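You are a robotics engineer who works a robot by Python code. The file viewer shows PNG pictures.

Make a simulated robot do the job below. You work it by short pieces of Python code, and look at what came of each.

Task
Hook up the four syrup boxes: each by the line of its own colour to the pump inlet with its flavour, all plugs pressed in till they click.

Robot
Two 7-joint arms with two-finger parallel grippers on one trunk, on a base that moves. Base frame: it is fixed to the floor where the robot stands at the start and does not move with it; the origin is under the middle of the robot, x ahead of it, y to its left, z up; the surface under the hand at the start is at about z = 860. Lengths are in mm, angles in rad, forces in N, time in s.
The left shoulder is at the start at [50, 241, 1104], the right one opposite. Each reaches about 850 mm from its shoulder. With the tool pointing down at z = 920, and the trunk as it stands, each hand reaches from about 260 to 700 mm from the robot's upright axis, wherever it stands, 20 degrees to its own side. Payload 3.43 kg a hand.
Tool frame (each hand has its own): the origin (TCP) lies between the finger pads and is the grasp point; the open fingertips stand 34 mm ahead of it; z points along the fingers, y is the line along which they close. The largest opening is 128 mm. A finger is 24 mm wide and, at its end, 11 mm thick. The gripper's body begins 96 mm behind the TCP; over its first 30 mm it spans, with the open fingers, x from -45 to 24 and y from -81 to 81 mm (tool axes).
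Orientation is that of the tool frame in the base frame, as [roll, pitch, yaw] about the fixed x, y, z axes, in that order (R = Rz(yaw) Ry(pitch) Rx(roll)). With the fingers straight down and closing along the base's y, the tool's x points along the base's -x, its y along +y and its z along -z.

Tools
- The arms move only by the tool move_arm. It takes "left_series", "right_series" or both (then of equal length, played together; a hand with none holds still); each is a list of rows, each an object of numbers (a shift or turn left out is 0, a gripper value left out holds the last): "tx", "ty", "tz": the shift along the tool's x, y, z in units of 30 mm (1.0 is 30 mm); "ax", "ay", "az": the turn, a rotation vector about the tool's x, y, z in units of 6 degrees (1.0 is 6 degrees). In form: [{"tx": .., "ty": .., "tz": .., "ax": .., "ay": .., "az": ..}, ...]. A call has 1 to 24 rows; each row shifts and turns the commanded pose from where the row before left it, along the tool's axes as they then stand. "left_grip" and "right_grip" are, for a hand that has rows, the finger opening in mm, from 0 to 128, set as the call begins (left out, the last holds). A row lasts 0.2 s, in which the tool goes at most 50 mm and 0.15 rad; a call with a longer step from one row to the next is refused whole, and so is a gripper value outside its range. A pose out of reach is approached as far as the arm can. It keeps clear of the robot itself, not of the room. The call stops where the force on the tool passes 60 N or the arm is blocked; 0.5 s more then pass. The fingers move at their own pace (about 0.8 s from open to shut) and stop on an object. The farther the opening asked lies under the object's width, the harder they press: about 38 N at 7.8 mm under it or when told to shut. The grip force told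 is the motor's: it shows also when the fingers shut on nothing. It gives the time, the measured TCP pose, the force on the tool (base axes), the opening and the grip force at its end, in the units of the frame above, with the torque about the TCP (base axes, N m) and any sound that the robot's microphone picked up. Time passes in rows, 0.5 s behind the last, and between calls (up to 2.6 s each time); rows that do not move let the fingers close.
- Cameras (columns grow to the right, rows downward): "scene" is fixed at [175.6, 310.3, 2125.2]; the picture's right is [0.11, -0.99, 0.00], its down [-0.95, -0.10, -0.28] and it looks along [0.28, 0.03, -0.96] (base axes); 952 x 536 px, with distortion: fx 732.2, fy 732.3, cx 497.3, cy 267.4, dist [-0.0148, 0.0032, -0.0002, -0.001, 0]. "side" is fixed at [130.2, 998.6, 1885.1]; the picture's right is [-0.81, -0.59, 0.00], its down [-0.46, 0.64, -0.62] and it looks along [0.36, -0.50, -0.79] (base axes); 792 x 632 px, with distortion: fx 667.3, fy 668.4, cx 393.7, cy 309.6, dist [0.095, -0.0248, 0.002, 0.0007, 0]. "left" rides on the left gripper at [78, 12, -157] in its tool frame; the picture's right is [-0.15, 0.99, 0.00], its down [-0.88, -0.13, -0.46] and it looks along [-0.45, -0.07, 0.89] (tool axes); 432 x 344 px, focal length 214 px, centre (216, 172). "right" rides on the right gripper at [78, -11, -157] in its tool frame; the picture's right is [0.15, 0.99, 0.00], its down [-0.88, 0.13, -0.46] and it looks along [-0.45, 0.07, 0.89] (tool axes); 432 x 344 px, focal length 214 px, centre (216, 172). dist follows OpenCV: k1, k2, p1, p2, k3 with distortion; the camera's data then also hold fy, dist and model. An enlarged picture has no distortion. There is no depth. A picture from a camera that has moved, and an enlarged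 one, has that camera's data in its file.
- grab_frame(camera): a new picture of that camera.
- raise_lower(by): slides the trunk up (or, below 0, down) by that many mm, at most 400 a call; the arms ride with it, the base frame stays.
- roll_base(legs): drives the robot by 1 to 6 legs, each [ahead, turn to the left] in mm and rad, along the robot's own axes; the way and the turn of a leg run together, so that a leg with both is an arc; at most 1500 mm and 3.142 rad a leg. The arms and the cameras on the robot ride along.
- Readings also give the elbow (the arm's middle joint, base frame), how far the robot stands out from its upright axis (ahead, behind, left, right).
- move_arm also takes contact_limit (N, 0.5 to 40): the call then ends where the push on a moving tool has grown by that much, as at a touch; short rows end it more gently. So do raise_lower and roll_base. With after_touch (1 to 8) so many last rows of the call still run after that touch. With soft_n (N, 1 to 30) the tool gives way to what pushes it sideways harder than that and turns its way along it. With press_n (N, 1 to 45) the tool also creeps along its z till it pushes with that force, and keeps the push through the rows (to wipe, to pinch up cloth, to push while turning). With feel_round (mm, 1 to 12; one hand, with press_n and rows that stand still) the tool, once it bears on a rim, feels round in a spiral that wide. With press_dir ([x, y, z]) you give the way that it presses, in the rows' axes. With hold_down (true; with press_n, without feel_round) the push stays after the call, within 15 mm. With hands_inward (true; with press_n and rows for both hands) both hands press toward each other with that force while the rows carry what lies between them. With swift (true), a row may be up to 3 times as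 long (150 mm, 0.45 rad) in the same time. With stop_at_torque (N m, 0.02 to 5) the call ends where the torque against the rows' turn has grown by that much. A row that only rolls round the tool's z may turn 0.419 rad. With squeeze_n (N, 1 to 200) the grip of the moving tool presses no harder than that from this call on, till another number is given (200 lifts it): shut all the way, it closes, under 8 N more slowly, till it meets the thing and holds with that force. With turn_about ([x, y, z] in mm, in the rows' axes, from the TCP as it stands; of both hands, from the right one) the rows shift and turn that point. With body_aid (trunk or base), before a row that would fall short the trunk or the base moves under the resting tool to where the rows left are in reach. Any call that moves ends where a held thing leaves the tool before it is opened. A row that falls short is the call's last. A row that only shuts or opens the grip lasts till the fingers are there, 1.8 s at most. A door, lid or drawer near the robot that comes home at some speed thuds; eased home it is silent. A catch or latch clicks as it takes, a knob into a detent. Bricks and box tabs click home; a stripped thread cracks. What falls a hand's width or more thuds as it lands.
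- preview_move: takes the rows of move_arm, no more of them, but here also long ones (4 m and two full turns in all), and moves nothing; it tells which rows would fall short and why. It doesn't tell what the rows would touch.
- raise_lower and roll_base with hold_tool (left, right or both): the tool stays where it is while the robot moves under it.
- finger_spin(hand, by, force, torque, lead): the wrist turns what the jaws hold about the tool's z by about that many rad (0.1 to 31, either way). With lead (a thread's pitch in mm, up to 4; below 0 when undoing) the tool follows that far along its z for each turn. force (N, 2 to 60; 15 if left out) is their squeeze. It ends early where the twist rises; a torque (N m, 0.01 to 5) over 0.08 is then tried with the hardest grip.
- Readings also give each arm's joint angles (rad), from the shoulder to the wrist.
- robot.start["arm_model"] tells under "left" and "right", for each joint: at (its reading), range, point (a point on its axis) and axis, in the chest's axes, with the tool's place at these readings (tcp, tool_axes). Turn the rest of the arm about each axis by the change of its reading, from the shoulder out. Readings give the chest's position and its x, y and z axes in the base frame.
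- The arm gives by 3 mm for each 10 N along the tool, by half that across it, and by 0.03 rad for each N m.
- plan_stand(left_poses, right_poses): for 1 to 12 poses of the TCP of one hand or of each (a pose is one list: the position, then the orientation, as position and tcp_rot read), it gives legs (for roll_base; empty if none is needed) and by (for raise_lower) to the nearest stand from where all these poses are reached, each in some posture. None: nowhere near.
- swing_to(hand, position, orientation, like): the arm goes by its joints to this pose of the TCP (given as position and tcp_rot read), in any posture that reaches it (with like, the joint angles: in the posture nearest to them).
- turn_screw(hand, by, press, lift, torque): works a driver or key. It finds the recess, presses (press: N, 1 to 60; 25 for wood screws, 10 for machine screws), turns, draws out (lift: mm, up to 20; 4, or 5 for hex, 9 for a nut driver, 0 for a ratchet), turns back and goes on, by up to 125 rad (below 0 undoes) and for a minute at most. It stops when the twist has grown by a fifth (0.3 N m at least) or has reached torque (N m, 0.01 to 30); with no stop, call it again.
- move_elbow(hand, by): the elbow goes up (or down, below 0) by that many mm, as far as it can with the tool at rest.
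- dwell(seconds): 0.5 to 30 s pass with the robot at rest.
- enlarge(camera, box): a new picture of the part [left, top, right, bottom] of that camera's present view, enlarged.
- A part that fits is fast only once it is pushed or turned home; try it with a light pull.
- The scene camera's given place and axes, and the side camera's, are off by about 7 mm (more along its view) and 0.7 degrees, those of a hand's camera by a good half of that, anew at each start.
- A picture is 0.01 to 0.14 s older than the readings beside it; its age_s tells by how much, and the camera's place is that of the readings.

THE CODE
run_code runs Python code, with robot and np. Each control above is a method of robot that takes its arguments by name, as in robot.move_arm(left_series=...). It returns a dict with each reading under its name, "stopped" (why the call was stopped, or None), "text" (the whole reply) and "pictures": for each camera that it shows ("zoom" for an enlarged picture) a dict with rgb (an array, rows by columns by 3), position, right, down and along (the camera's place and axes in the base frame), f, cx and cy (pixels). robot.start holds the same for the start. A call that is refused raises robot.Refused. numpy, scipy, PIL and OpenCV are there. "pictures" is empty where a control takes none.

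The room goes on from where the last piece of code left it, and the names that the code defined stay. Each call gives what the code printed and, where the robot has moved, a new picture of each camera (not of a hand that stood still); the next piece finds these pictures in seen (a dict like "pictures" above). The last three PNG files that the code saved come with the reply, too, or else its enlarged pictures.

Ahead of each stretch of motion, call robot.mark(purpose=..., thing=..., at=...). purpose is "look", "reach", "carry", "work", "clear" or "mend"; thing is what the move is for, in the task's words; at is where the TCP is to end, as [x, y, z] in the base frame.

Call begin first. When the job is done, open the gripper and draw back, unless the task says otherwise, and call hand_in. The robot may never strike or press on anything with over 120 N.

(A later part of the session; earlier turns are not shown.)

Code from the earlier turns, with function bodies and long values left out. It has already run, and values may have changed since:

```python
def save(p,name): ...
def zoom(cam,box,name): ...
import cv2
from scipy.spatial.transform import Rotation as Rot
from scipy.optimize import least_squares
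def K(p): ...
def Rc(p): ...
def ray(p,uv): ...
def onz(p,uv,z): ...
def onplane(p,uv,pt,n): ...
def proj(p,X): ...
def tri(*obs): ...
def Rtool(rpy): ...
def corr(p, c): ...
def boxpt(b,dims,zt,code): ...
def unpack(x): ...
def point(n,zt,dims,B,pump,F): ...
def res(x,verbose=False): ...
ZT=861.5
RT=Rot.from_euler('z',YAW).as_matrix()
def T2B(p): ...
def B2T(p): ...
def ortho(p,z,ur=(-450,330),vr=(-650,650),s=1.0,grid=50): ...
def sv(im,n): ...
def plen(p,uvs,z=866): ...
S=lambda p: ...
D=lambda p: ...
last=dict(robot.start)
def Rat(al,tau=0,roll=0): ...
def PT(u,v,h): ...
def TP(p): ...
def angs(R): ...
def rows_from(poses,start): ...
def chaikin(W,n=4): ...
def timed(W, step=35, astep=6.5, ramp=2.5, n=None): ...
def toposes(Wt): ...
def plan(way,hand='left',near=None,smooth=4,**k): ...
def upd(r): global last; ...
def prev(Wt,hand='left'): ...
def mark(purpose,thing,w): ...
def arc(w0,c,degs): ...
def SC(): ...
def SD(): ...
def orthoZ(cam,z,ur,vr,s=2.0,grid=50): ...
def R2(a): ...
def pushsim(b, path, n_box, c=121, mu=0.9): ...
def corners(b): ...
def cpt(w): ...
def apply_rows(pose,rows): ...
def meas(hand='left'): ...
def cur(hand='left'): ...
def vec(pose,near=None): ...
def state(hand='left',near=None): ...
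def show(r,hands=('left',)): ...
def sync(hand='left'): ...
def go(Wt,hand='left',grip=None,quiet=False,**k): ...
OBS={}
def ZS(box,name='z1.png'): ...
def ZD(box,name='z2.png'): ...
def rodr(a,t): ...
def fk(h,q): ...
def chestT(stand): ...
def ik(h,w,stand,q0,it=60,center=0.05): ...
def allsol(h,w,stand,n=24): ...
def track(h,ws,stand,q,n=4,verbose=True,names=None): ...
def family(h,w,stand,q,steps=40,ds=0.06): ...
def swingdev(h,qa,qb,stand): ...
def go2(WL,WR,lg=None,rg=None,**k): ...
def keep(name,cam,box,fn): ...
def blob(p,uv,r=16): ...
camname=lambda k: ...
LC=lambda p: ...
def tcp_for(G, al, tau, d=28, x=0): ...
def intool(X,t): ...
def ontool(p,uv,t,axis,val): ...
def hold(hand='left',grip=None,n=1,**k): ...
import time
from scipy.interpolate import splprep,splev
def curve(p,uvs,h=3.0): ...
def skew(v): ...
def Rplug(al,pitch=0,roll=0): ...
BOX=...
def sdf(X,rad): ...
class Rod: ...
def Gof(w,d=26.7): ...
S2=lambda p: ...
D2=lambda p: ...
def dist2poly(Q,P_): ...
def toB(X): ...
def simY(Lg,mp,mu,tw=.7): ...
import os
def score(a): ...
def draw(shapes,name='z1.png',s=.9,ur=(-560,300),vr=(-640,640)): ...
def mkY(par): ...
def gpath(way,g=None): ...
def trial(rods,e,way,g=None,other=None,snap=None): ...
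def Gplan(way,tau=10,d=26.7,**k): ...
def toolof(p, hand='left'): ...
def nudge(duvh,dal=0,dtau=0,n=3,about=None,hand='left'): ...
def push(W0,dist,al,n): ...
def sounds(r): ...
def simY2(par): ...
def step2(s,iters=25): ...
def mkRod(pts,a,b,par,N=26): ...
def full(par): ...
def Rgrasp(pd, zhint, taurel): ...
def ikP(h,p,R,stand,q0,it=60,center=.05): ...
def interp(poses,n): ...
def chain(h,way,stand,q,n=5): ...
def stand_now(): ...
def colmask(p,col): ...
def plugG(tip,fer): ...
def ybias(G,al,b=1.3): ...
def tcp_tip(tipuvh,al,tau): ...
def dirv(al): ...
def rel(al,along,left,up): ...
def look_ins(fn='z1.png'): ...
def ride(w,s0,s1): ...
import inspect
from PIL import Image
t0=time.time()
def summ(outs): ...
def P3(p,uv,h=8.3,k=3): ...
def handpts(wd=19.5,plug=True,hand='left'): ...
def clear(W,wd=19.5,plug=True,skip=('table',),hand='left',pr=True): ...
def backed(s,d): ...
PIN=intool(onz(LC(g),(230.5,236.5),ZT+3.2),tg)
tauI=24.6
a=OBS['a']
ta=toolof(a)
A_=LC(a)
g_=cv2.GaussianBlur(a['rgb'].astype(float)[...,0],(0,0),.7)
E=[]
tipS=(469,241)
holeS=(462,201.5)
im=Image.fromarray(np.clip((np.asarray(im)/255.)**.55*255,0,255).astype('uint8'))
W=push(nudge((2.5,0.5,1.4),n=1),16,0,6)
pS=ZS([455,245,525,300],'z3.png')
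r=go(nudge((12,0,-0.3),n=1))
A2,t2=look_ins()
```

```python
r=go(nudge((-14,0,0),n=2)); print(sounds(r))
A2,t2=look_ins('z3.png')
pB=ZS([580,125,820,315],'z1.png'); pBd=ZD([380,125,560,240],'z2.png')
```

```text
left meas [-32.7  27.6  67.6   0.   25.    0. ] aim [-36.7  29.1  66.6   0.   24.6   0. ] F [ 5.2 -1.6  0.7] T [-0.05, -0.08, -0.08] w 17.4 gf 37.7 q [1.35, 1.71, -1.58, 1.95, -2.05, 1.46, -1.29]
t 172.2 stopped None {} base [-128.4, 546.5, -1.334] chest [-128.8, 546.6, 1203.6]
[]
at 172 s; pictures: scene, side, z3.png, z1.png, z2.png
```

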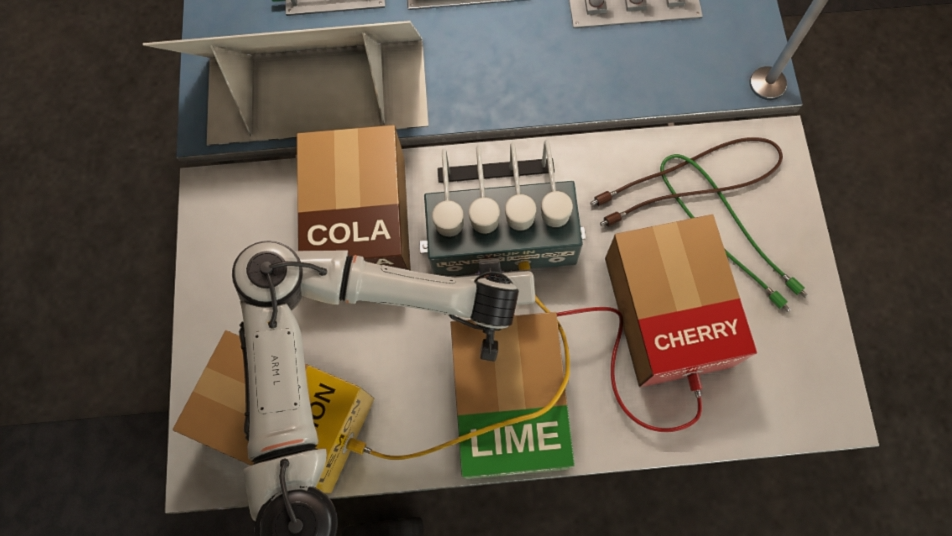

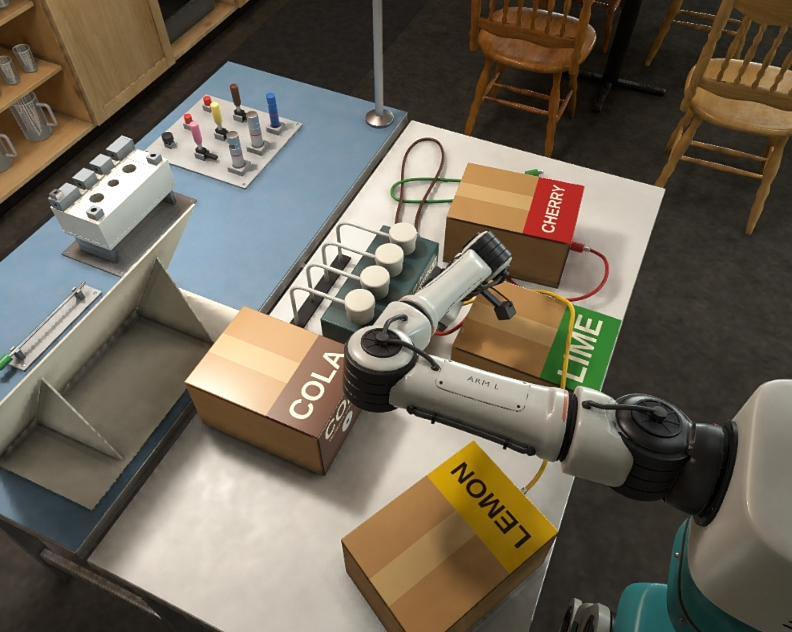

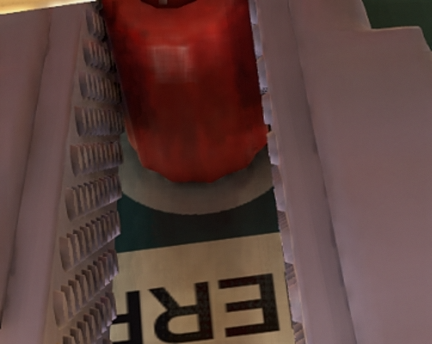

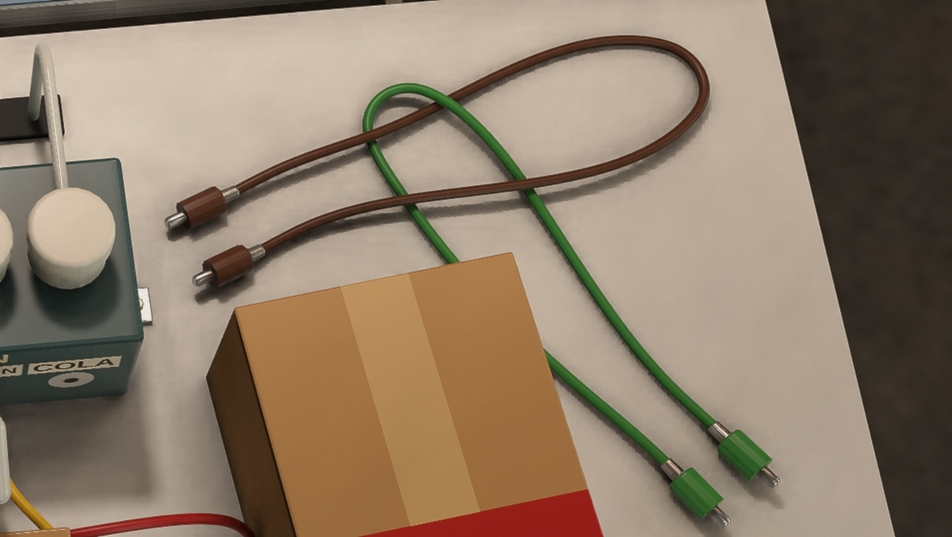

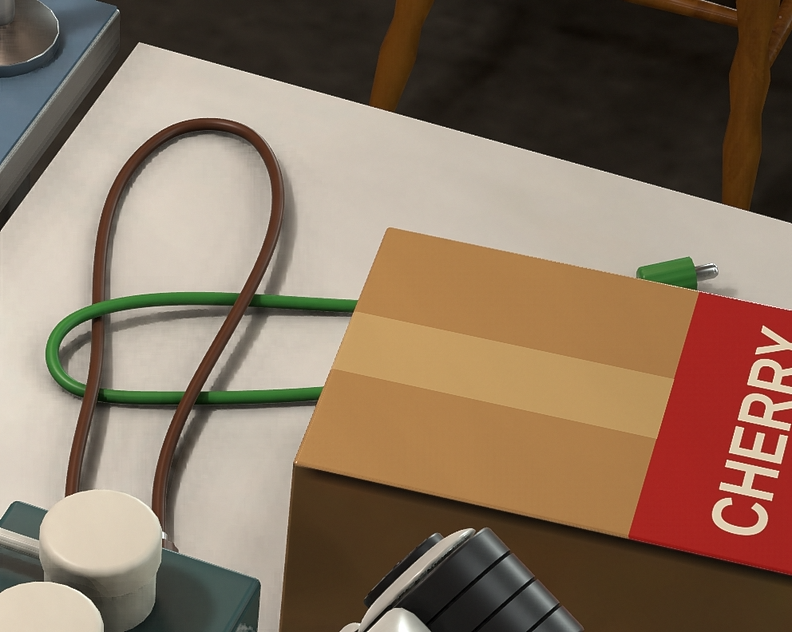

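```python
brP=[(262,251),(285,236),(320,220),(360,209),(410,200),(470,192),(530,184),(580,175),(630,160),(670,140),(697,112),(704,85),(695,61),(670,46),(630,41),(590,45),(550,55),(505,74),(460,95),(420,114),(370,136),(325,151),(285,166),(255,181),(238,191)]
brH=[12,15,17,16,13,10,9,6,3,2,2,2,2,2,2,2,2,2,2,5,10,14,15,13,11]
grP=[(666,463),(640,439),(600,408),(552,366),(505,315),(456,261),(430,233),(410,206),(388,173),(373,146),(368,122),(376,101),(395,90),(420,90),(447,102),(475,125),(505,160),(530,192),(560,238),(595,293),(635,349),(675,391),(712,426)]
grH=[8,6,3,2,2,2,2,2,2,2,4,8,11,12,10,8,4,2,2,2,2,5,8]
def mkc(p,P,H,tA,tB,N):
    X=np.array([TP(onz(p,uv,ZT+h)) for uv,h in zip(P,H)]); t,_=splprep(X.T,s=2.); Y=np.array(splev(np.linspace(0,1,900),t)).T
    c=np.r_[0,np.cumsum(np.linalg.norm(np.diff(Y,axis=0),axis=1))]; X=np.stack([np.interp(np.linspace(0,c[-1],N+1),c,Y[:,i]) for i in range(3)],1)
    E=[]
    for tp,f in((tA,X[0]),(tB,X[-1])):
        d=TP(onz(p,tp,ZT+8))-f; E.append(f+53*d/np.linalg.norm(d))
    return np.vstack([E[0],X,E[1]]),c[-1]
XB,LB=mkc(pB,brP,brH,(197,281),(168,224),34); XG,LG=mkc(pB,grP,grH,(726,522),(776,483),32); print(LB,LG,XB[[0,1,-2,-1]],XG[[0,1,-2,-1]])
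def crs(a,b):
    o=np.empty(np.broadcast_shapes(a.shape,b.shape)); o[...,0]=a[...,1]*b[...,2]-a[...,2]*b[...,1]; o[...,1]=a[...,2]*b[...,0]-a[...,0]*b[...,2]; o[...,2]=a[...,0]*b[...,1]-a[...,1]*b[...,0]; return o
dot=lambda a,b:np.einsum('...i,...i->...',a,b)
class Dyn:
    # hoses as chains of segments (first and last = plugs); batch of variants; mm, N, s
    def __init__(s,Xs,pars,boxes):
        s.B=B=len(pars); s.pars=pars; X=np.vstack(Xs); n=len(X); s.n=n; s.off=np.cumsum([0]+[len(x) for x in Xs])
        D_=np.diff(X,axis=0); s.l=np.linalg.norm(D_,axis=1); s.ok=np.ones(n-1); s.ok[s.off[1:-1]-1]=0
        s.plug=np.zeros(n-1,bool); s.pA=s.off[:-1]; s.pB=s.off[1:]-2; s.plug[s.pA]=s.plug[s.pB]=True; s.rod=np.repeat(np.arange(len(Xs)),np.diff(s.off))[:-1]
        R=np.zeros((n-1,3,3))
        for j in range(n-1):
            d=D_[j]/s.l[j]
            if j in s.pA or not s.ok[j]: R[j]=Rplug(np.degrees(np.arctan2(d[1],d[0])),np.degrees(np.arcsin(d[2])))
            else: ax=np.cross(R[j-1][:,0],d); sn=np.linalg.norm(ax); R[j]=Rot.from_rotvec(ax/max(sn,1e-9)*np.arctan2(sn,R[j-1][:,0]@d)).as_matrix()@R[j-1]
        s.x=np.tile(X,(B,1,1)); s.v=0*s.x; s.R=np.tile(R,(B,1,1,1)); s.w=np.zeros((B,n-1,3)); s.k0=s.kap()[0].copy()
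        for j in range(n-2):  # rest shape is flat
            up=R[j].T@[0,0,1.]; s.k0[:,j]=up*(s.k0[0,j]@up)
        g=lambda k,d:np.array([p.get(k,d) for p in pars],float); s.mu=g('mu',.5); s.muh=g('muh',.6); s.ky=g('ky',1.); s.rf=g('rf',4.5)
        wl=4e-4; l0=20.; s.jok=s.ok[:-1]*s.ok[1:]; s.kb=(wl*g('Lg',240)**3/l0)[:,None,None]*s.jok[None,:,None]*np.array([.6,1,1])
        ws=np.where(s.plug[None],g('mp',330)[:,None],s.l[None])*wl*s.ok; s.W=np.zeros((B,n)); s.W[:,:-1]+=ws/2; s.W[:,1:]+=ws/2
        s.m=np.maximum(s.W,wl*l0)/9810; s.ks=2.*s.ok; s.I=np.where(s.plug,6e-4,1.3e-4)[None,:,None]; s.dt=2.5e-4; s.hold={}; s.t=0
        sg=[];tt=[];rr=[]
        for j in range(n-1):
            if not s.ok[j]: continue
            if s.plug[j]:
                for a,r_ in((4,4),(17,9.7),(37,9.7),(50,4.5)): sg.append(j); tt.append(a/53 if j in s.pA else 1-a/53); rr.append(r_)
            else: sg+=[j,j]; tt+=[.25,.75]; rr+=[3.5,3.5]
        s.sg,s.tt,s.rr=np.array(sg),np.array(tt),np.array(rr)
        s.bc=np.array([[b[0],b[1],(b[5]+b[6])/2] for b in boxes]); s.bh=np.array([[b[3],b[4],(b[6]-b[5])/2] for b in boxes]); s.bR=np.array([Rplug(b[2]) for b in boxes])
        I_,J_=np.triu_indices(n-1,5); k=(s.ok[I_]*s.ok[J_]>0); s.PI,s.PJ=I_[k],J_[k]
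    def kap(s):
        M=np.swapaxes(s.R[:,:-1],2,3)@s.R[:,1:]; tr=M[...,0,0]+M[...,1,1]+M[...,2,2]
        return np.stack([M[...,2,1]-M[...,1,2],M[...,0,2]-M[...,2,0],M[...,1,0]-M[...,0,1]],-1)/np.sqrt(np.maximum(1+tr,.1))[...,None]
    def broad(s):
        x=s.x; P=x[:,s.sg]+(x[:,s.sg+1]-x[:,s.sg])*s.tt[:,None]; l=np.einsum('bpkj,kji->bpki',P[:,:,None]-s.bc,s.bR); q=np.abs(l)-s.bh
        s.eb,s.ep,s.ek=np.nonzero(np.linalg.norm(np.maximum(q,0),axis=-1)<s.rr[:,None]+6)
        c=(x[:,:-1]+x[:,1:])/2; rad=np.where(s.plug,32,14); d=np.linalg.norm(c[:,s.PI]-c[:,s.PJ],axis=-1); b,k=np.nonzero(d<rad[s.PI]+rad[s.PJ]+4); i,j=s.PI[k],s.PJ[k]
        sw=s.plug[j]&~s.plug[i]; i,j=np.where(sw,j,i),np.where(sw,i,j); ph=s.plug[i]&~s.plug[j]
        s.hh=(b[~ph],i[~ph],j[~ph]); s.ph=(b[ph],i[ph],j[ph])
        U,_,V=np.linalg.svd(s.R); s.R=U@V
        kp=s.kap()-s.k0; nn=np.linalg.norm(kp,axis=-1)+1e-9; s.k0+=kp*(np.maximum(0,1-s.ky[:,None]*20/nn)*.3)[...,None]
    def step(s):
        x,v,R,w=s.x,s.v,s.R,s.w; n=s.n; B=s.B; dt=s.dt; d=R[...,0]; e=x[:,1:]-x[:,:-1]; ld=d*s.l[:,None]
        f=(e-ld+ 2e-4*(v[:,1:]-v[:,:-1]-crs(w,ld)))*s.ks[:,None]; F=np.zeros_like(x); F[:,:-1]+=f; F[:,1:]-=f; F[...,2]-=s.W; T=crs(ld,f)
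        M=np.einsum('bjik,bjk->bji',R[:,:-1]+R[:,1:],.5*s.kb*(s.kap()-s.k0))+(w[:,1:]-w[:,:-1])*(.05*s.jok[:,None]); T[:,:-1]+=M; T[:,1:]-=M
        xf,vf,df,wf,ef=x.reshape(-1,3),v.reshape(-1,3),d.reshape(-1,3),w.reshape(-1,3),e.reshape(-1,3)
        C=[]  # b, seg, t, offset to contact, normal, depth, other seg, other t, other offset, mu
        b,p,k=s.eb,s.ep,s.ek; j=s.sg[p]; t=s.tt[p]; P=xf[b*n+j]+ef[b*(n-1)+j]*t[:,None]; l=np.einsum('pj,pji->pi',P-s.bc[k],s.bR[k]); q=np.abs(l)-s.bh[k]; qp=np.maximum(q,0); do=np.sqrt(dot(qp,qp)); ins=do<1e-9
        dep=s.rr[p]-np.where(ins,q.max(1),do); m=dep>0
        nn=np.where(ins[m,None],np.eye(3)[q[m].argmax(1)],qp[m]/np.maximum(do[m],1e-9)[:,None])*np.sign(l[m]); nn=np.einsum('pij,pj->pi',s.bR[k[m]],nn); z=np.zeros(m.sum())
        C.append((b[m],j[m],t[m],-nn*s.rr[p[m],None],nn,dep[m],(z-1).astype(int),z,0*nn,s.mu[b[m]]))
        b,i,j=s.hh
        if len(b):
            p1,p2,e1,e2=xf[b*n+i],xf[b*n+j],ef[b*(n-1)+i],ef[b*(n-1)+j]; r_=p1-p2; a,ee,ff,c,bb=dot(e1,e1),dot(e2,e2),dot(e2,r_),dot(e1,r_),dot(e1,e2)
            t1=np.clip((bb*ff-c*ee)/(a*ee-bb*bb+1e-6),0,1); t2=np.clip((bb*t1+ff)/ee,0,1); t1=np.clip((bb*t2-c)/a,0,1); dd=r_+e1*t1[:,None]-e2*t2[:,None]; L=np.sqrt(dot(dd,dd))+1e-9; rad=np.where(s.plug[i],8,3.5); m=L<2*rad; nn=dd[m]/L[m,None]
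            C.append((b[m],i[m],t1[m],-nn*rad[m,None],nn,(2*rad-L)[m],j[m],t2[m],nn*rad[m,None],s.muh[b[m]]))
        b,i,j=s.ph
        if len(b):
            ts=np.linspace(0,1,13); ax=ef[b*(n-1)+i]; ax=ax/np.sqrt(dot(ax,ax))[:,None]; isA=np.isin(i,s.pA); rel_=(xf[b*n+j]-xf[b*n+i])[:,None]+ef[b*(n-1)+j][:,None]*ts[:,None]
            al=dot(rel_,ax[:,None]); rv=rel_-al[...,None]*ax[:,None]; ro=np.sqrt(dot(rv,rv))+1e-9; ar=np.arange(len(b))
            for c0,hl,rad in((6,6,4.),(27,15,9.75),(47.5,5.5,s.rf[b][:,None])):
                cc=np.where(isA,c0,53-c0)[:,None]; qa=np.abs(al-cc)-hl; qr=ro-rad; pa,pr=np.maximum(qa,0),np.maximum(qr,0); do=np.hypot(pa,pr); sd_=do+np.minimum(np.maximum(qa,qr),0); kk=sd_.argmin(1); m=sd_[ar,kk]<3.5
                if m.any():
                    ii=(ar[m],kk[m]); ins=do[ii]<1e-9; ca=np.where(ins,qa[ii]>qr[ii],pa[ii]/(do[ii]+1e-12))*np.sign((al-cc)[ii]); cr_=np.where(ins,qa[ii]<=qr[ii],pr[ii]/(do[ii]+1e-12)); nn=ax[m]*ca[:,None]+rv[ii]/ro[ii][:,None]*cr_[:,None]
                    t2=np.clip(al[ii]/53,0,1); C.append((b[m],j[m],ts[kk[m]],-3.5*nn,nn,3.5-sd_[ii],i[m],t2,rel_[ii]-3.5*nn-ax[m]*53*t2[:,None],s.muh[b[m]]))
        b,j,t,o,nn,dep,j2,t2,o2,mu=[np.concatenate(c) for c in zip(*C)]; two=j2>=0; j2=np.maximum(j2,0); i1,i2,s1,s2=b*n+j,b*n+j2,b*(n-1)+j,b*(n-1)+j2; t=t[:,None]; t2=t2[:,None]
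        vr=vf[i1]*(1-t)+vf[i1+1]*t+crs(wf[s1],o)-two[:,None]*(vf[i2]*(1-t2)+vf[i2+1]*t2+crs(wf[s2],o2)); vn=dot(vr,nn); N=np.maximum(0,1.0*dep-8e-4*vn); vt=vr-vn[:,None]*nn; sp=np.sqrt(dot(vt,vt))+1e-9
        cv=np.where(s.plug[j]&~two,8e-3,1.2e-3); fc=nn*N[:,None]-vt*(np.minimum(mu*N/sp,cv))[:,None]; f2=-fc*two[:,None]
        idx=np.concatenate([i1,i1+1,i2,i2+1]); val=np.concatenate([fc*(1-t),fc*t,f2*(1-t2),f2*t2]); idT=np.concatenate([s1,s2]); vT=np.concatenate([crs(o,fc),crs(o2,f2)])
        for k in range(3): F[...,k]+=np.bincount(idx,val[:,k],B*n).reshape(B,n); T[...,k]+=np.bincount(idT,vT[:,k],B*(n-1)).reshape(B,n-1)
        v+=F/s.m[...,None]*dt; v*=1-6*dt; w+=T/s.I*dt; w*=1-30*dt; s.F=F; x+=v*dt
        th=(w*dt)[:,:,None,:]; Rt=np.swapaxes(R,2,3); c1=crs(th,Rt); s.R=np.swapaxes(Rt+c1+.5*crs(th,c1),2,3); s.t+=dt
    def pose(s,j):
        sg=-1 if j in s.pA else 1; d=sg*s.R[:,j,:,0]; G=(s.x[:,j]+s.x[:,j+1])/2-2*d
        return np.c_[G,np.degrees(np.arctan2(d[:,1],d[:,0])),np.degrees(np.arcsin(np.clip(d[:,2],-1,1)))]
    def run(s,T,paths={},log=None,every=.1):
        # paths: plug segment -> [B,K,6] rows (u,v,h,alpha,pitch,roll); plugs in s.hold stay fixed
        ns=int(T/s.dt); Q={}
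        for j,P in paths.items():
            P=np.array(P,float); K_=P.shape[1]; tt=np.linspace(0,K_-1,ns); i0=np.minimum(tt.astype(int),K_-2); fr=(tt-i0)[None,:,None]; P=P[:,i0]*(1-fr)+P[:,i0+1]*fr
            Rh=Rot.from_euler('ZYX',(P[...,3:]*[1,-1,1]).reshape(-1,3),degrees=True).as_matrix().reshape(s.B,ns,3,3); rl=np.swapaxes(Rh[:,0],1,2)@s.R[:,j]; p0=np.einsum('bji,bkj->bki',Rh[:,0],s.x[:,j:j+2]-P[:,:1,:3])
            Q[j]=(P[:,:,None,:3]+np.einsum('btij,bkj->btki',Rh,p0),Rh@rl[:,None])
        for k in range(ns):
            if k%20==0: s.broad()
            s.step()
            for j,(X,R) in Q.items(): s.hold[j]=(X[:,k],R[:,k])
            for j,(X,R) in s.hold.items(): s.x[:,j:j+2]=X; s.v[:,j:j+2]=0; s.R[:,j]=R; s.w[:,j]=0
            if log is not None and k%int(every/s.dt)==0: log.append(s.x.copy())
        if log is not None: log.append(s.x.copy())
BOX['blue']=(580,0,0,300,620,-40,25)
t0=time.time(); D0=Dyn([XB,XG],[{}],[BOX[k] for k in('table','pump','knobs','cherry','lime','cola','blue')]); D0.run(.5); print(time.time()-t0, os.cpu_count())
print(np.abs(D0.x[0]-np.vstack([XB,XG])).max(0),np.round(D0.x[0,:,2]), [np.round(D0.pose(j)[0]) for j in(*D0.pA,*D0.pB)])
```

```text
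705.2644232494775 636.4783197695458 [[  66.4 -178.9    7.5]
 [  83.7 -228.8   11.9]
 [ 127.4 -219.4   10.9]
 [ 109.3 -169.7    7.9]] [[-123.7 -493.3    8. ]
 [ -80.6 -462.4    8. ]
 [ -59.2 -496.2    8. ]
 [-100.8 -529.2    8. ]]
Traceback (most recent call last):
  File "code119", line 103, in <module>
    t0=time.time(); D0=Dyn([XB,XG],[{}],[BOX[k] for k in('table','pump','knobs','cherry','lime','cola','blue')]); D0.run(.5); print(time.time()-t0, os.cpu_count())
                       ~~~^^^^^^^^^^^^^^^^^^^^^^^^^^^^^^^^^^^^^^^^^^^^^^^^^^^^^^^^^^^^^^^^^^^^^^^^^^^^^^^^^^^^^^
  File "code119", line 29, in __init__
    up=R[j].T@[0,0,1.]; s.k0[:,j]=up*(s.k0[0,j]@up)
                                      ~~~~~~~~~^~~
ValueError: matmul: Input operand 0 does not have enough dimensions (has 0, gufunc core with signature (n?,k),(k,m?)->(n?,m?) requires 1)
at 172 s; pictures: none, as the robot has not moved
```

```python
import textwrap
src=textwrap.dedent(inspect.getsource(Dyn.__init__)).replace("s.k0=s.kap()[0].copy()","s.k0=s.kap().copy()")
ns={}; exec(src,globals(),ns); Dyn.__init__=ns['__init__']; SRCI=src
ENV=[BOX[k] for k in('table','pump','knobs','cherry','lime','cola','blue')]
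t0=time.time(); D0=Dyn([XB,XG],[{}],ENV); D0.run(.5); print(time.time()-t0, os.cpu_count())
print(np.abs(D0.x[0]-np.vstack([XB,XG])).max(0),np.round(D0.x[0,:,2]), [np.round(D0.pose(j)[0]) for j in(*D0.pA,*D0.pB)])
```

```text
3.151167631149292 2
[ 5.5  2.7 20.9] [ 8.  8.  8.  8. 10. 11. 13. 15. 17. 19. 21. 22. 23. 24. 23. 23. 21. 17. 12.  7.  4.  3.  2.  2.  2.  3.  3.  5.  6.  8. 10. 10. 10. 10.  9.  9.  8. 10.  7.  6.  5.  5.  4.  3.  3.  2.  2.  2.  2.
  2.  2.  2.  3.  4.  5.  7. 10. 13. 14. 15. 15. 14. 14. 13. 12. 11. 10.  9.  9.  8.  8.  8.] [array([  78., -205.,    8.,  108.,   -0.]), array([-100., -475.,    8., -144.,    3.]), array([ 118., -196.,    8.,  108.,   -1.]), array([ -76., -511.,    8., -144.,    0.])]
at 172 s; pictures: none, as the robot has not moved
```

```python
def resamp(way,K=120,sm=3):
    W=chaikin([list(w)+[0]*(6-len(w)) for w in way],sm); c=np.r_[0,np.cumsum(np.linalg.norm(np.diff(W,axis=0)*[1,1,1,2,2,2],axis=1)+1e-9)]; t=np.linspace(0,1,K); t=(t-np.sin(2*np.pi*t)/(2*np.pi)*.7)*c[-1]
    return np.stack([np.interp(t,c,W[:,j]) for j in range(6)],1)
def view(D,X,s=.42,ur=(-420,330),vr=(-760,420),hr=(-100,720),txt='',side=True):
    im=np.full((int((ur[1]-ur[0])*s),int((vr[1]-vr[0])*s),3),60,'uint8'); px=lambda p:(int((vr[1]-p[1])*s),int((ur[1]-p[0])*s))
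    im2=np.full((int((hr[1]-hr[0])*s*.7),im.shape[1],3),90,'uint8'); p2=lambda p:(int((vr[1]-p[1])*s),int((hr[1]-p[2])*s*.7))
    for k,(u,v,a,hx,hy,z0,z1) in BOX.items():
        P_=[np.array([u,v])+R2(np.radians(a))@[x*hx,y*hy] for x,y in((1,1),(1,-1),(-1,-1),(-1,1))]; cv2.fillPoly(im,[np.array([px(p) for p in P_])],(215,215,215) if k=='table' else (160,140,120))
    cv2.rectangle(im2,p2((0,596,0)),p2((0,-596,-30)),(215,215,215),-1)
    cols=D.cols if hasattr(D,'cols') else [(130,40,20),(0,170,0),(230,0,0),(230,190,0)]
    js=[j for j in range(D.n-1) if D.ok[j]]
    for I_,f,key in((im,px,lambda j:X[j,2]+X[j+1,2]),(im2,p2,lambda j:-X[j,0])):
        for j in sorted(js,key=key): cv2.line(I_,f(X[j]),f(X[j+1]),cols[D.rod[j]],int(14*s) if D.plug[j] else 2,cv2.LINE_AA)
    cv2.putText(im,txt,(4,14),0,.45,(255,255,0),1); return np.vstack([im,im2]) if side else im
def sheet(D,log,bs,fr,name,**k): sv(np.vstack([np.hstack([view(D,log[int((len(log)-1)*f)][b],txt=f'{b} {f}',**k) for f in fr]) for b in bs]),name)
def link(X,D,a=0,b=1):
    A_,B_=X[D.off[a]:D.off[a+1]],X[D.off[b]:D.off[b+1]]; out=[]
    for i in range(len(A_)-1):
        for j in range(len(B_)-1):
            M=np.array([A_[i+1,:2]-A_[i,:2],B_[j,:2]-B_[j+1,:2]]).T
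            if abs(np.linalg.det(M))<1e-9: continue
            t=np.linalg.solve(M,B_[j,:2]-A_[i,:2])
            if (0<=t).all() and (t<1).all(): out.append(f"{'o' if A_[i,2]+t[0]*(A_[i+1,2]-A_[i,2])>B_[j,2]+t[1]*(B_[j+1,2]-B_[j,2]) else 'U'}{i}/{j}")
    return out
gB=[78,-205,8,108,0]
PA={0:[(78,-215,70,108,0),(70,-400,200,108,10),(60,-560,280,108,20)],
    1:[(78,-215,70,108,0),(90,-330,250,90,15),(90,-450,480,40,45),(60,-450,660,0,70)],
    2:[(78,-215,70,108,0),(20,-380,200,90,0),(-200,-560,280,40,0),(-380,-600,330,10,0)],
    3:[(78,-215,70,108,0),(80,-430,200,108,0),(80,-600,400,70,30),(60,-560,660,10,70)]}
pars=[{},{},{},{},{'muh':.9,'mu':.8,'ky':.008,'rf':3.5},{'muh':.9,'mu':.8,'ky':.008,'rf':3.5},{'muh':.9,'mu':.8,'ky':.008,'rf':3.5},{'muh':.9,'mu':.8,'ky':.008,'rf':3.5}]
t0=time.time(); D1=Dyn([XB,XG],pars,ENV); D1.run(.3); log=[]; D1.run(3.5,{0:[resamp([gB]+PA[b%4]) for b in range(8)]},log); D1.run(.4,log=log); print(time.time()-t0)
for b in range(8): print(b,link(D1.x[b],D1),'Bf',np.round(D1.pose(D1.pB[0])[b]),'green maxh',round(D1.x[b,D1.off[1]:,2].max()))
sheet(D1,log,range(4),(.4,.6,1),'z1.png'); sheet(D1,log,range(4,8),(.4,.6,1),'z2.png')
```

```text
53.038432359695435
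0 ['U30/22', 'o34/12'] Bf [ 129. -370.    9.   98.   -0.] green maxh 18
1 ['o9/5', 'o11/29', 'o22/2', 'o23/30'] Bf [ 107. -466.   43.   -9.  -64.] green maxh 11
2 ['U33/32', 'o34/2'] Bf [-187. -484.    9.   31.   -5.] green maxh 23
3 ['o13/32', 'o18/33'] Bf [ 112. -574.   48.   -3.  -62.] green maxh 10
4 ['U30/21', 'o34/12'] Bf [ 115. -333.    8.  109.   -1.] green maxh 19
5 ['o12/29', 'o13/4', 'o17/2', 'o19/31', 'o31/11'] Bf [ 110. -311.   22.   54.  -54.] green maxh 60
6 ['U28/32', 'o34/6'] Bf [  10. -377.    9.   47.   -1.] green maxh 16
7 ['U34/21', 'o35/13'] Bf [ 137. -377.   24.   74.  -48.] green maxh 70
at 172 s; pictures: none, as the robot has not moved
```

```python
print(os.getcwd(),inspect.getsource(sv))
sheet(D1,log,range(4),(.4,.6,1),'m1.png',s=.36); sheet(D1,log,range(4,8),(.4,.6,1),'m2.png',s=.36); print(Image.open('m1.png').size)
```

```text
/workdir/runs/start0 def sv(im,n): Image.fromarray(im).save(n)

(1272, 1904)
at 172 s; pictures: m1.png, m2.png
```

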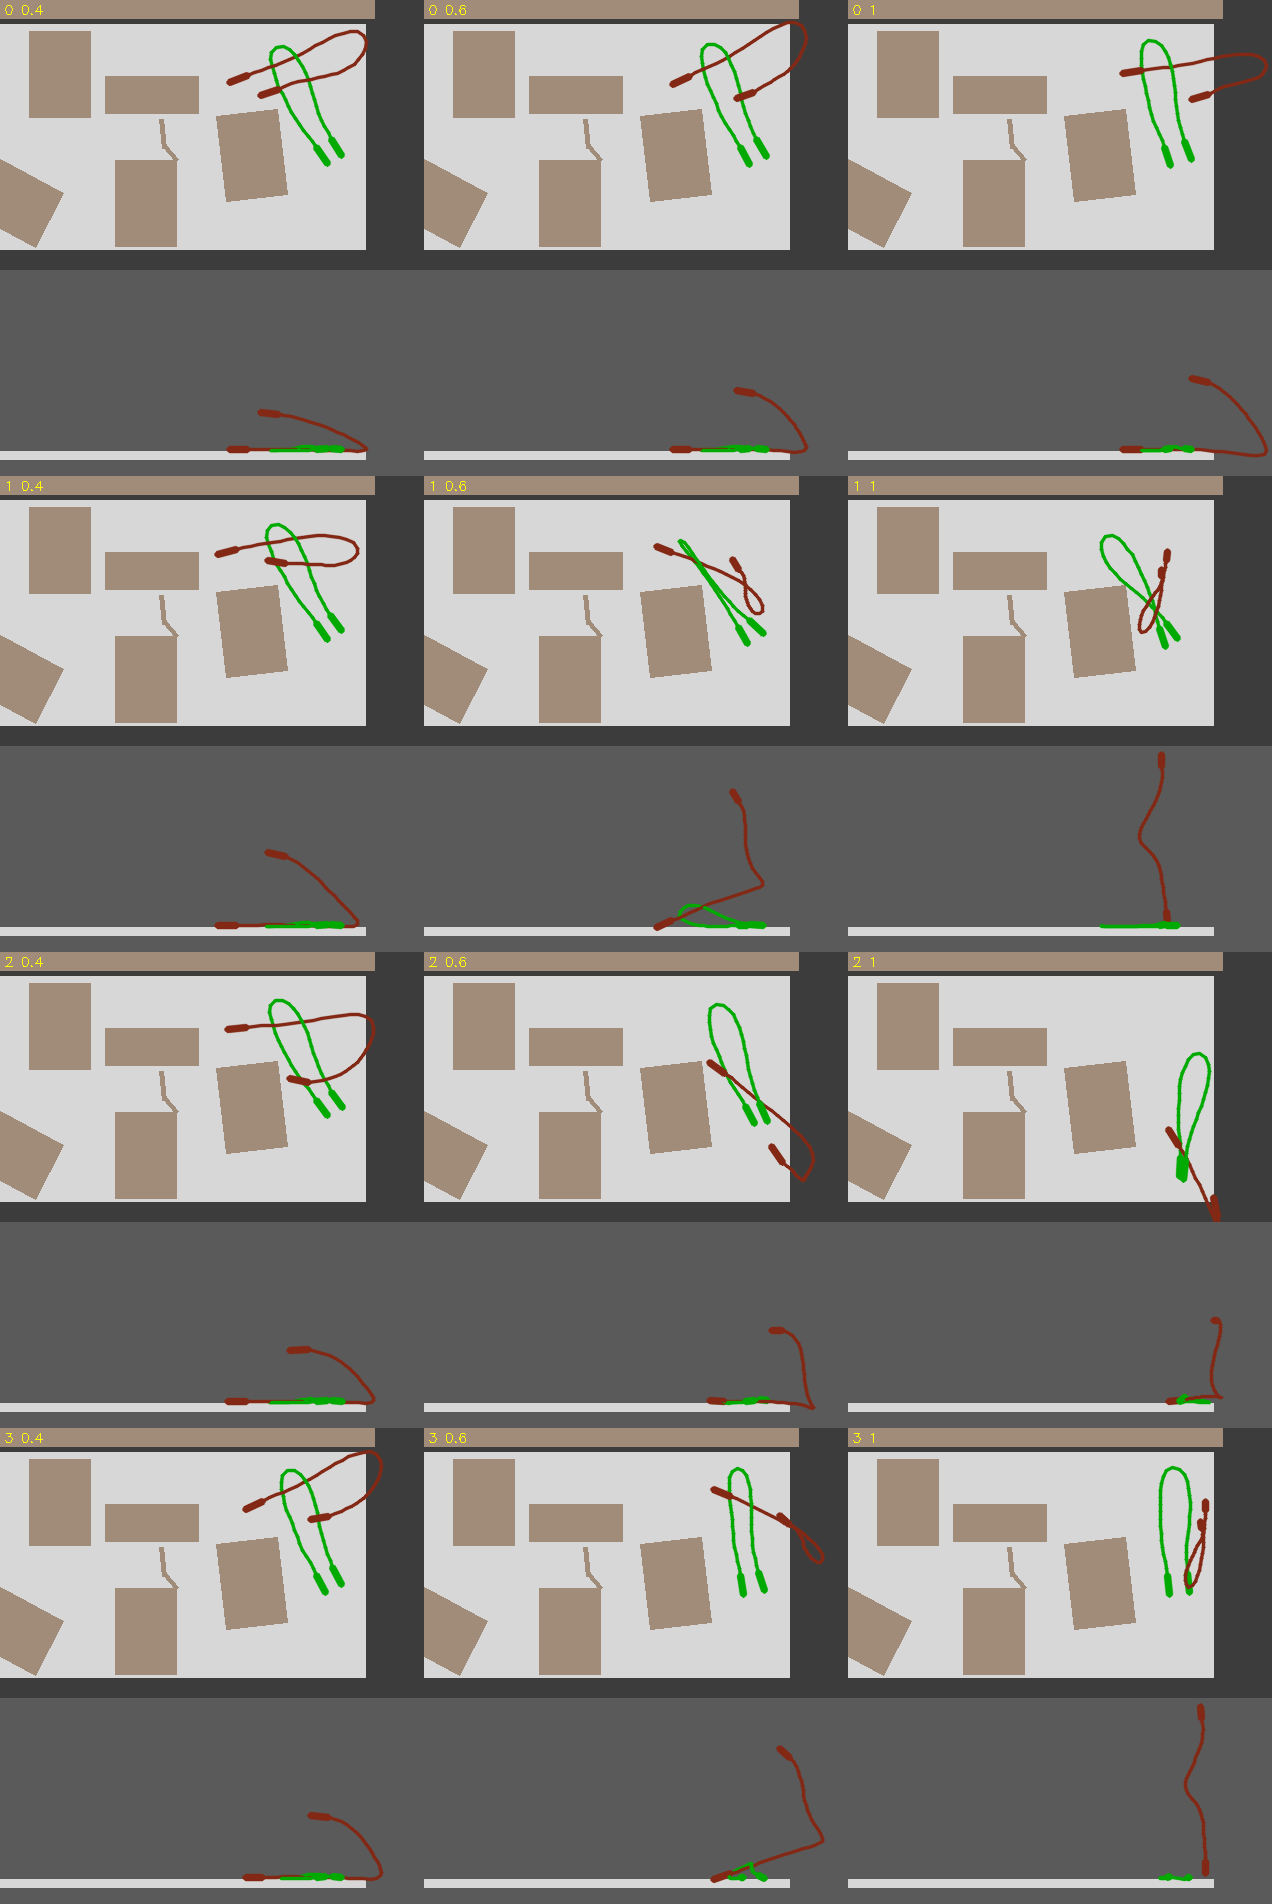

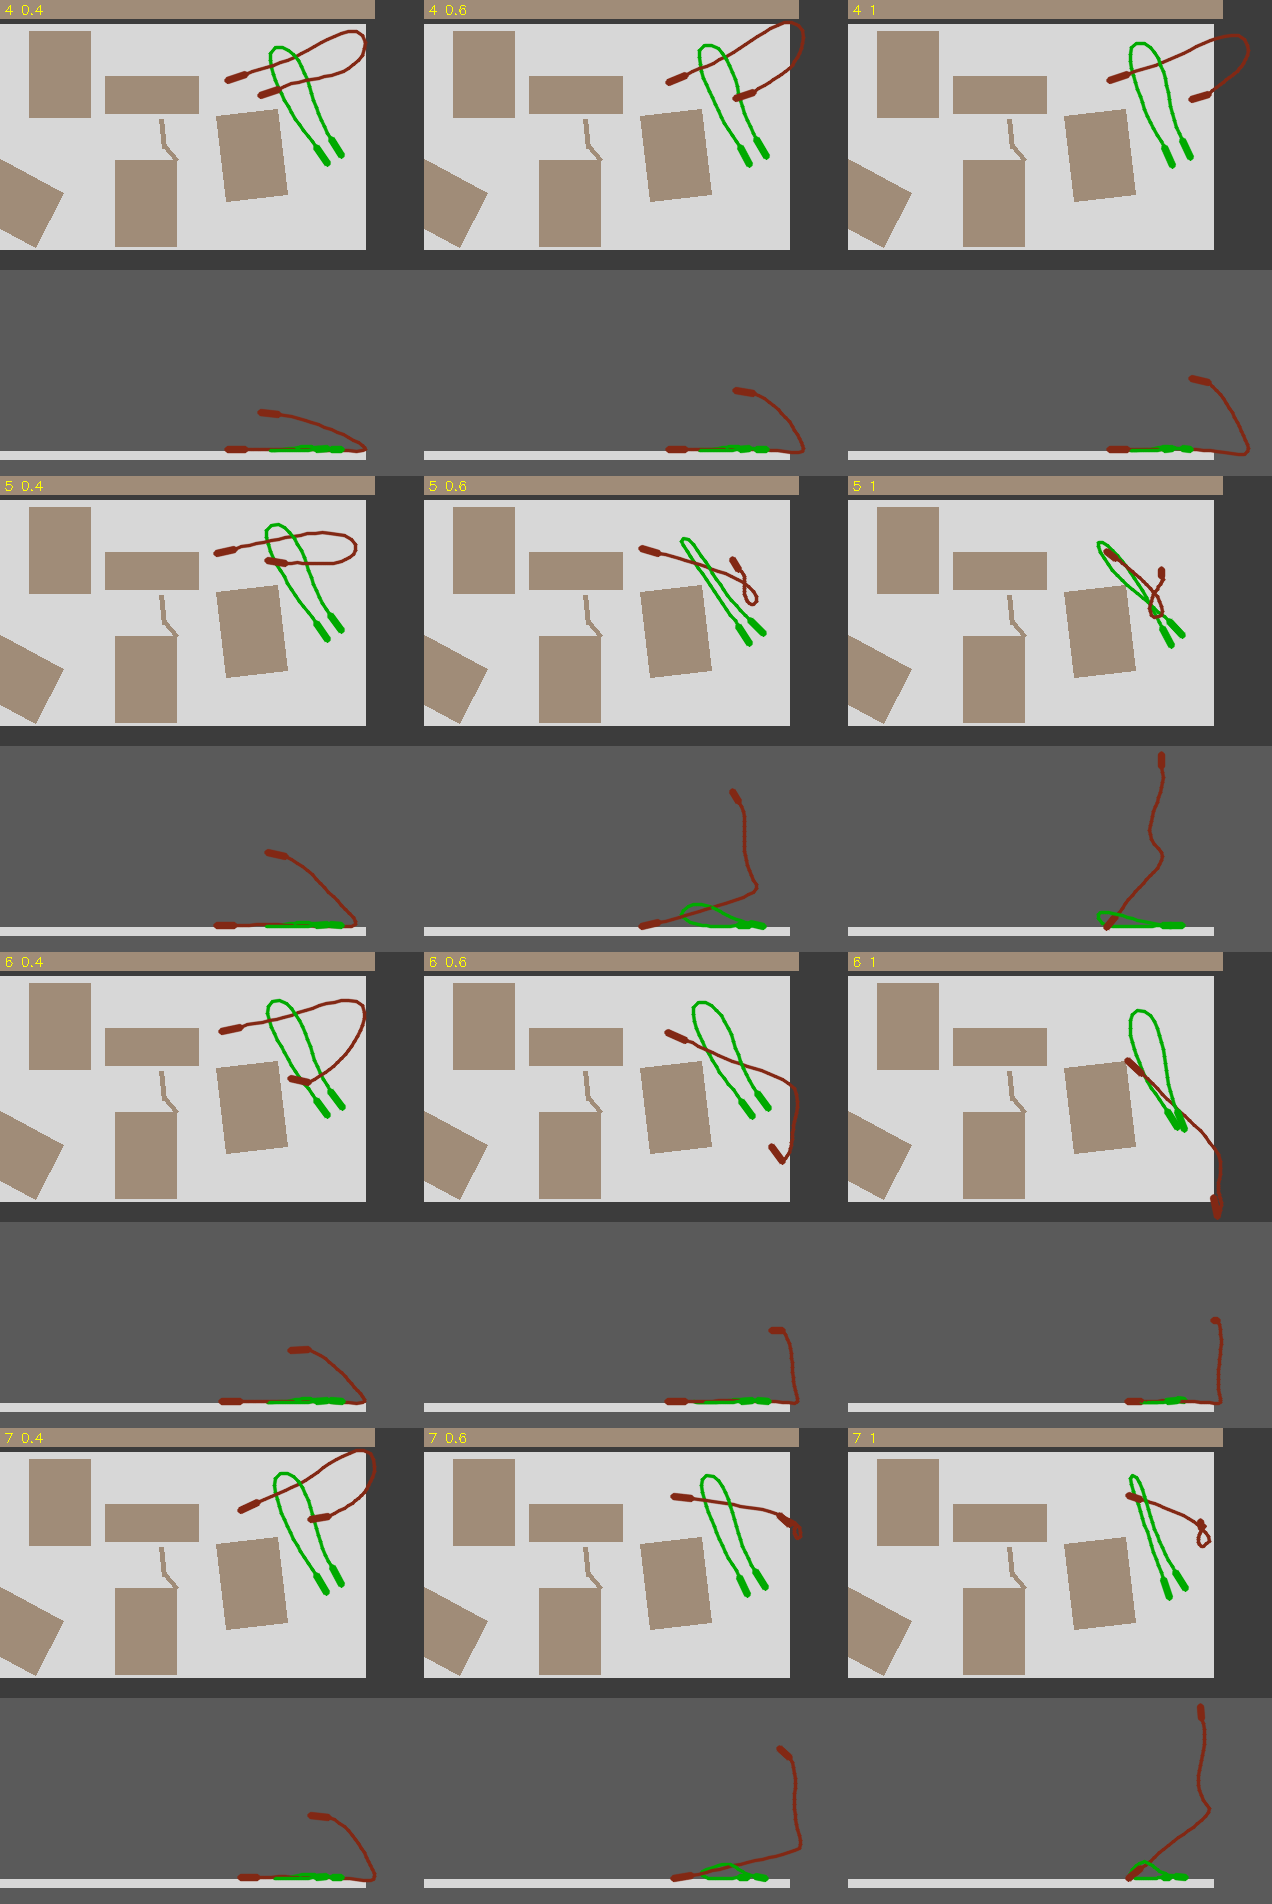

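```python
def wof(g,d=26.5): return tcp_for(g[:3],g[3],(g[4] if len(g)>4 else 0)+10,d)
q0=np.array(last['left_joint angles']); s0=stand_now(); print(s0)
for sv_ in(-120,-220):
    S=(-642+(328-sv_)*.033,sv_,-88.1,1215)
    w0=np.array((-90,28,230,20,15,0.)); 
    ws=[state(),w0,ride(w0,s0,S),(78,-230,200,100,5),wof((78,-205,8,108,-8))]+[wof(g) for g in[(78,-215,70,108,0),(85,-320,240,88,15),(85,-430,450,45,45),(50,-450,640,5,70),(-20,-430,770,-15,80),(-100,-400,870,-25,90)]]
    print('stand',S); track('left',ws,[s0,s0]+[S]*9,q0,n=8)
```

```text
(-642, 329, np.float64(-88.1), 1204)
stand (-627.216, -120, -88.1, 1215)
 [-36.7  29.1  66.6   0.   24.6] [-642.   329.   -88.1 1204. ] [1.23, 1.71, -1.47, 1.95, -2.04, 1.45, -1.27] err 0.0 mg 0.56 elbow [-90. 318. 352.]
 [-90.  28. 230.  20.  15.] [-642.   329.   -88.1 1204. ] [1.07, 1.58, -0.7, 1.87, -1.69, 2.01, -1.04] err 27.4 mg 0.0 elbow [-89. 282. 352.]
 [ -75.2 -421.   241.    20.    15. ] [-627.2 -120.   -88.1 1215. ] [0.2, 2.07, -0.21, 1.87, -1.33, 1.57, -1.07] err 0.0 mg 0.44 elbow [-110. -144.  498.]
 [  78. -230.  200.  100.    5.] [-627.2 -120.   -88.1 1215. ] [0.71, 2.23, -1.14, 1.46, -1.09, 1.42, -0.56] err 0.0 mg 0.34 elbow [-132.  -46.  492.]
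 [  78.3 -205.9   34.5  108.     2. ] [-627.2 -120.   -88.1 1215. ] [0.77, 2.08, -1.6, 1.49, -1.06, 0.93, -0.49] err 0.0 mg 0.49 elbow [-107.  -60.  448.]
 [  79.4 -219.4   96.1  108.    10. ] [-627.2 -120.   -88.1 1215. ] [0.6, 2.08, -1.32, 1.43, -1.07, 1.21, -0.43] err 0.0 mg 0.48 elbow [-107.  -81.  468.]
 [  84.6 -331.2  264.    88.    25. ] [-627.2 -120.   -88.1 1215. ] [-0.29, 2.23, -0.47, 1.02, -0.9, 1.68, -0.78] err 0.0 mg 0.33 elbow [-131. -223.  523.]
 [  69.7 -445.3  465.2   45.    55. ] [-627.2 -120.   -88.1 1215. ] [-0.61, 2.49, 0.15, 0.76, -1.58, 1.96, -1.46] err 0.0 mg 0.05 elbow [-194. -315.  545.]
 [  24.  -452.3  644.6    5.    80. ] [-627.2 -120.   -88.1 1215. ] [-0.06, 2.41, 0.36, 1.42, -2.2, 1.83, -1.82] err 0.0 mg 0.15 elbow [-183. -189.  588.]
 [ -45.6 -423.1  770.   -15.    90. ] [-627.2 -120.   -88.1 1215. ] [0.14, 2.4, 0.62, 1.49, -2.27, 1.71, -2.17] err 0.0 mg 0.17 elbow [-183. -140.  589.]
 [-123.7 -389.   865.4  -25.   100. ] [-627.2 -120.   -88.1 1215. ] [0.13, 2.46, 0.91, 1.41, -2.3, 1.66, -2.38] err 0.0 mg 0.11 elbow [-202. -135.  604.]
stand (-623.916, -220, -88.1, 1215)
 [-36.7  29.1  66.6   0.   24.6] [-642.   329.   -88.1 1204. ] [1.23, 1.71, -1.47, 1.95, -2.04, 1.45, -1.27] err 0.0 mg 0.56 elbow [-90. 318. 352.]
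 [-90.  28. 230.  20.  15.] [-642.   329.   -88.1 1204. ] [1.07, 1.58, -0.7, 1.87, -1.69, 2.01, -1.04] err 27.4 mg 0.0 elbow [-89. 282. 352.]
 [ -71.9 -521.   241.    20.    15. ] [-623.9 -220.   -88.1 1215. ] [0.2, 2.07, -0.21, 1.87, -1.33, 1.57, -1.07] err 0.0 mg 0.44 elbow [-107. -244.  498.]
 [  78. -230.  200.  100.    5.] [-623.9 -220.   -88.1 1215. ] [1.0, 2.39, -1.35, 1.52, -1.21, 1.49, -0.71] err 0.0 mg 0.18 elbow [-161.  -77.  472.]
 [  78.3 -205.9   34.5  108.     2. ] [-623.9 -220.   -88.1 1215. ] [0.91, 2.24, -1.84, 1.51, -1.01, 0.88, -0.72] err 0.0 mg 0.33 elbow [-131. -111.  458.]
 [  79.4 -219.4   96.1  108.    10. ] [-623.9 -220.   -88.1 1215. ] [0.56, 2.25, -1.58, 1.5, -0.88, 1.02, -0.7] err 0.0 mg 0.32 elbow [-130. -159.  505.]
 [  84.6 -331.2  264.    88.    25. ] [-623.9 -220.   -88.1 1215. ] [0.19, 2.27, -0.84, 1.31, -1.04, 1.62, -0.78] err 0.0 mg 0.3 elbow [-135. -232.  541.]
 [  69.7 -445.3  465.2   45.    55. ] [-623.9 -220.   -88.1 1215. ] [-0.12, 2.45, -0.18, 1.29, -1.55, 1.92, -1.3] err 0.0 mg 0.09 elbow [-180. -304.  587.]
 [  24.  -452.3  644.6    5.    80. ] [-623.9 -220.   -88.1 1215. ] [0.35, 2.4, 0.11, 1.71, -2.14, 1.85, -1.85] err 0.0 mg 0.16 elbow [-177. -194.  577.]
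 [ -45.6 -423.1  770.   -15.    90. ] [-623.9 -220.   -88.1 1215. ] [0.49, 2.38, 0.47, 1.66, -2.16, 1.75, -2.27] err 0.0 mg 0.18 elbow [-177. -163.  566.]
 [-123.7 -389.   865.4  -25.   100. ] [-623.9 -220.   -88.1 1215. ] [0.41, 2.45, 0.83, 1.5, -2.17, 1.71, -2.49] err 0.0 mg 0.12 elbow [-197. -170.  586.]
at 172 s; pictures: none, as the robot has not moved
```

```python
VP=[{}, {'muh':.9,'mu':.8,'ky':.008,'rf':3.5}, {'Lg':290,'mp':250,'mu':.6,'muh':1.0,'rf':3.5,'ky':.012}, {'Lg':200,'mp':450,'mu':.4,'muh':.5,'rf':3.5}, {'Lg':240,'mp':200,'mu':1.0,'muh':1.0}]
top=[(-20,-430,770,-15,80),(-90,-400,870,-25,90)]
PA={0:[(78,-215,70,108,0),(85,-330,240,88,15),(85,-450,450,45,45),(50,-470,640,5,70)]+top,
    1:[(78,-215,70,108,0),(85,-400,240,100,10),(95,-540,450,65,40),(70,-550,660,15,70)]+top}
t0=time.time(); D1=Dyn([XB,XG],VP*2,ENV); D1.run(.3); log=[]; D1.run(4.6,{0:[resamp([gB]+PA[b//5]) for b in range(10)]},log); D1.run(.5,log=log); print(time.time()-t0)
def rep(D,log):
    for b in range(D.B):
        g=slice(D.off[1],D.off[2]); mh=[x[b,g,2].max() for x in log]
        print(b,[c for c in link(D.x[b],D) if c[0]=='U'],'Bf',np.round(D.pose(D.pB[0])[b]),'green maxh now',round(mh[-1]),'peak',round(max(mh)),'Gl',np.round(D.pose(D.pA[1])[b,[0,1,3]]),'Gr',np.round(D.pose(D.pB[1])[b,[0,1,3]]),'apex',np.round(D.x[b,D.off[1]+17]))
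rep(D1,log)
```

```text
61.198463916778564
0 [] Bf [ -61. -498.  241.  -71.  -62.] green maxh now 11 peak 97 Gl [-117. -454. -162.] Gr [-100. -480. -145.] apex [ 162. -296.    4.]
1 [] Bf [ -22. -438.  178.  -17.  -72.] green maxh now 15 peak 100 Gl [-115. -458. -159.] Gr [ -98. -484. -143.] apex [ 154. -286.    8.]
2 [] Bf [  -5. -576.  388.  -61.  -30.] green maxh now 11 peak 120 Gl [-115. -469. -170.] Gr [-112. -510. -172.] apex [ 209. -471.    6.]
3 [] Bf [ -95. -439.  170.  -97.  -80.] green maxh now 10 peak 85 Gl [-117. -454. -161.] Gr [ -99. -483. -144.] apex [ 156. -288.    4.]
4 [] Bf [ -36. -541.  291.  -66.  -49.] green maxh now 11 peak 110 Gl [-116. -456. -161.] Gr [-101. -481. -145.] apex [ 157. -290.    4.]
5 [] Bf [ -61. -498.  241.  -71.  -62.] green maxh now 10 peak 74 Gl [-105. -471. -161.] Gr [ -91. -526. -159.] apex [ 215. -418.    6.]
6 [] Bf [  -8. -461.  178.  -24.  -72.] green maxh now 11 peak 103 Gl [-115. -449. -166.] Gr [-100. -479. -149.] apex [ 172. -310.    4.]
7 [] Bf [  -6. -576.  387.  -61.  -30.] green maxh now 11 peak 183 Gl [-108. -464.  164.] Gr [-127. -516.  163.] apex [ 182. -609.   -3.]
8 [] Bf [ -95. -439.  170.  -97.  -80.] green maxh now 10 peak 71 Gl [-116. -453. -162.] Gr [ -98. -484. -143.] apex [ 156. -289.    4.]
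9 [] Bf [ -35. -541.  291.  -66.  -49.] green maxh now 11 peak 97 Gl [-105. -472. -165.] Gr [ -93. -534. -162.] apex [ 219. -443.    7.]
at 172 s; pictures: none, as the robot has not moved
```

```python
wl=np.array((62,289,240,106,4,0.))
w=state(); W=plan([w+[2,0,110,0,0,0],(-20,90,235,35,18),wl],step=45,astep=8); print(len(W),prev(W)); c=clear(W,33,False)
ok='every row' in prev(W) and min(v[0] for v in c.values())>3
if ok:
    mark('clear','red plug in the CHERRY inlet',w+[2,0,110,0,0,0])
    r=hold(grip=33)
    mark('reach','brown line plug',wof((78,-205,8,108,-8)))
    r=go(W)
```

```text
18 every row is in reach
{'pump': (25, 1.75, (-11, -27, 34)), 'knobs': (41, 3.25, (-11, -27, 34)), 'lime': (26, 0.0, (105, -13, -135)), 'y1': (26, 0.25, (-11, -27, 34)), 'y2': (32, 0.0, (16, -38, -40))}
left meas [-32.6  30.   67.4  -0.   24.5   0.1] aim [-36.7  29.1  66.6   0.   24.6   0. ] F [-0.3 -0.1  0. ] T [0.02, -0.0, 0.0] w 33.3 gf 0.0 q [1.35, 1.72, -1.58, 1.94, -2.04, 1.46, -1.3]
t 173.8 stopped None {'left_mean force': [0.54, -0.25, -0.02], 'right_mean force': [0.14, -0.15, 0.04]} base [-128.7, 546.5, -1.334] chest [-129.3, 546.7, 1203.6]
left meas [ 63.2 288.8 240.9 106.2   4.    0.1] aim [ 62. 289. 240. 106.   4.   0.] F [ 0.2 -1.1 -0.5] T [-0.02, -0.02, -0.03] w 33.3 gf 0.0 q [1.02, 2.33, -1.15, 1.43, -1.24, 1.68, -0.56]
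t 177.8 stopped None {} base [-128.7, 546.5, -1.334] chest [-129.3, 546.6, 1203.9]
at 178 s; pictures: scene, left, side
```

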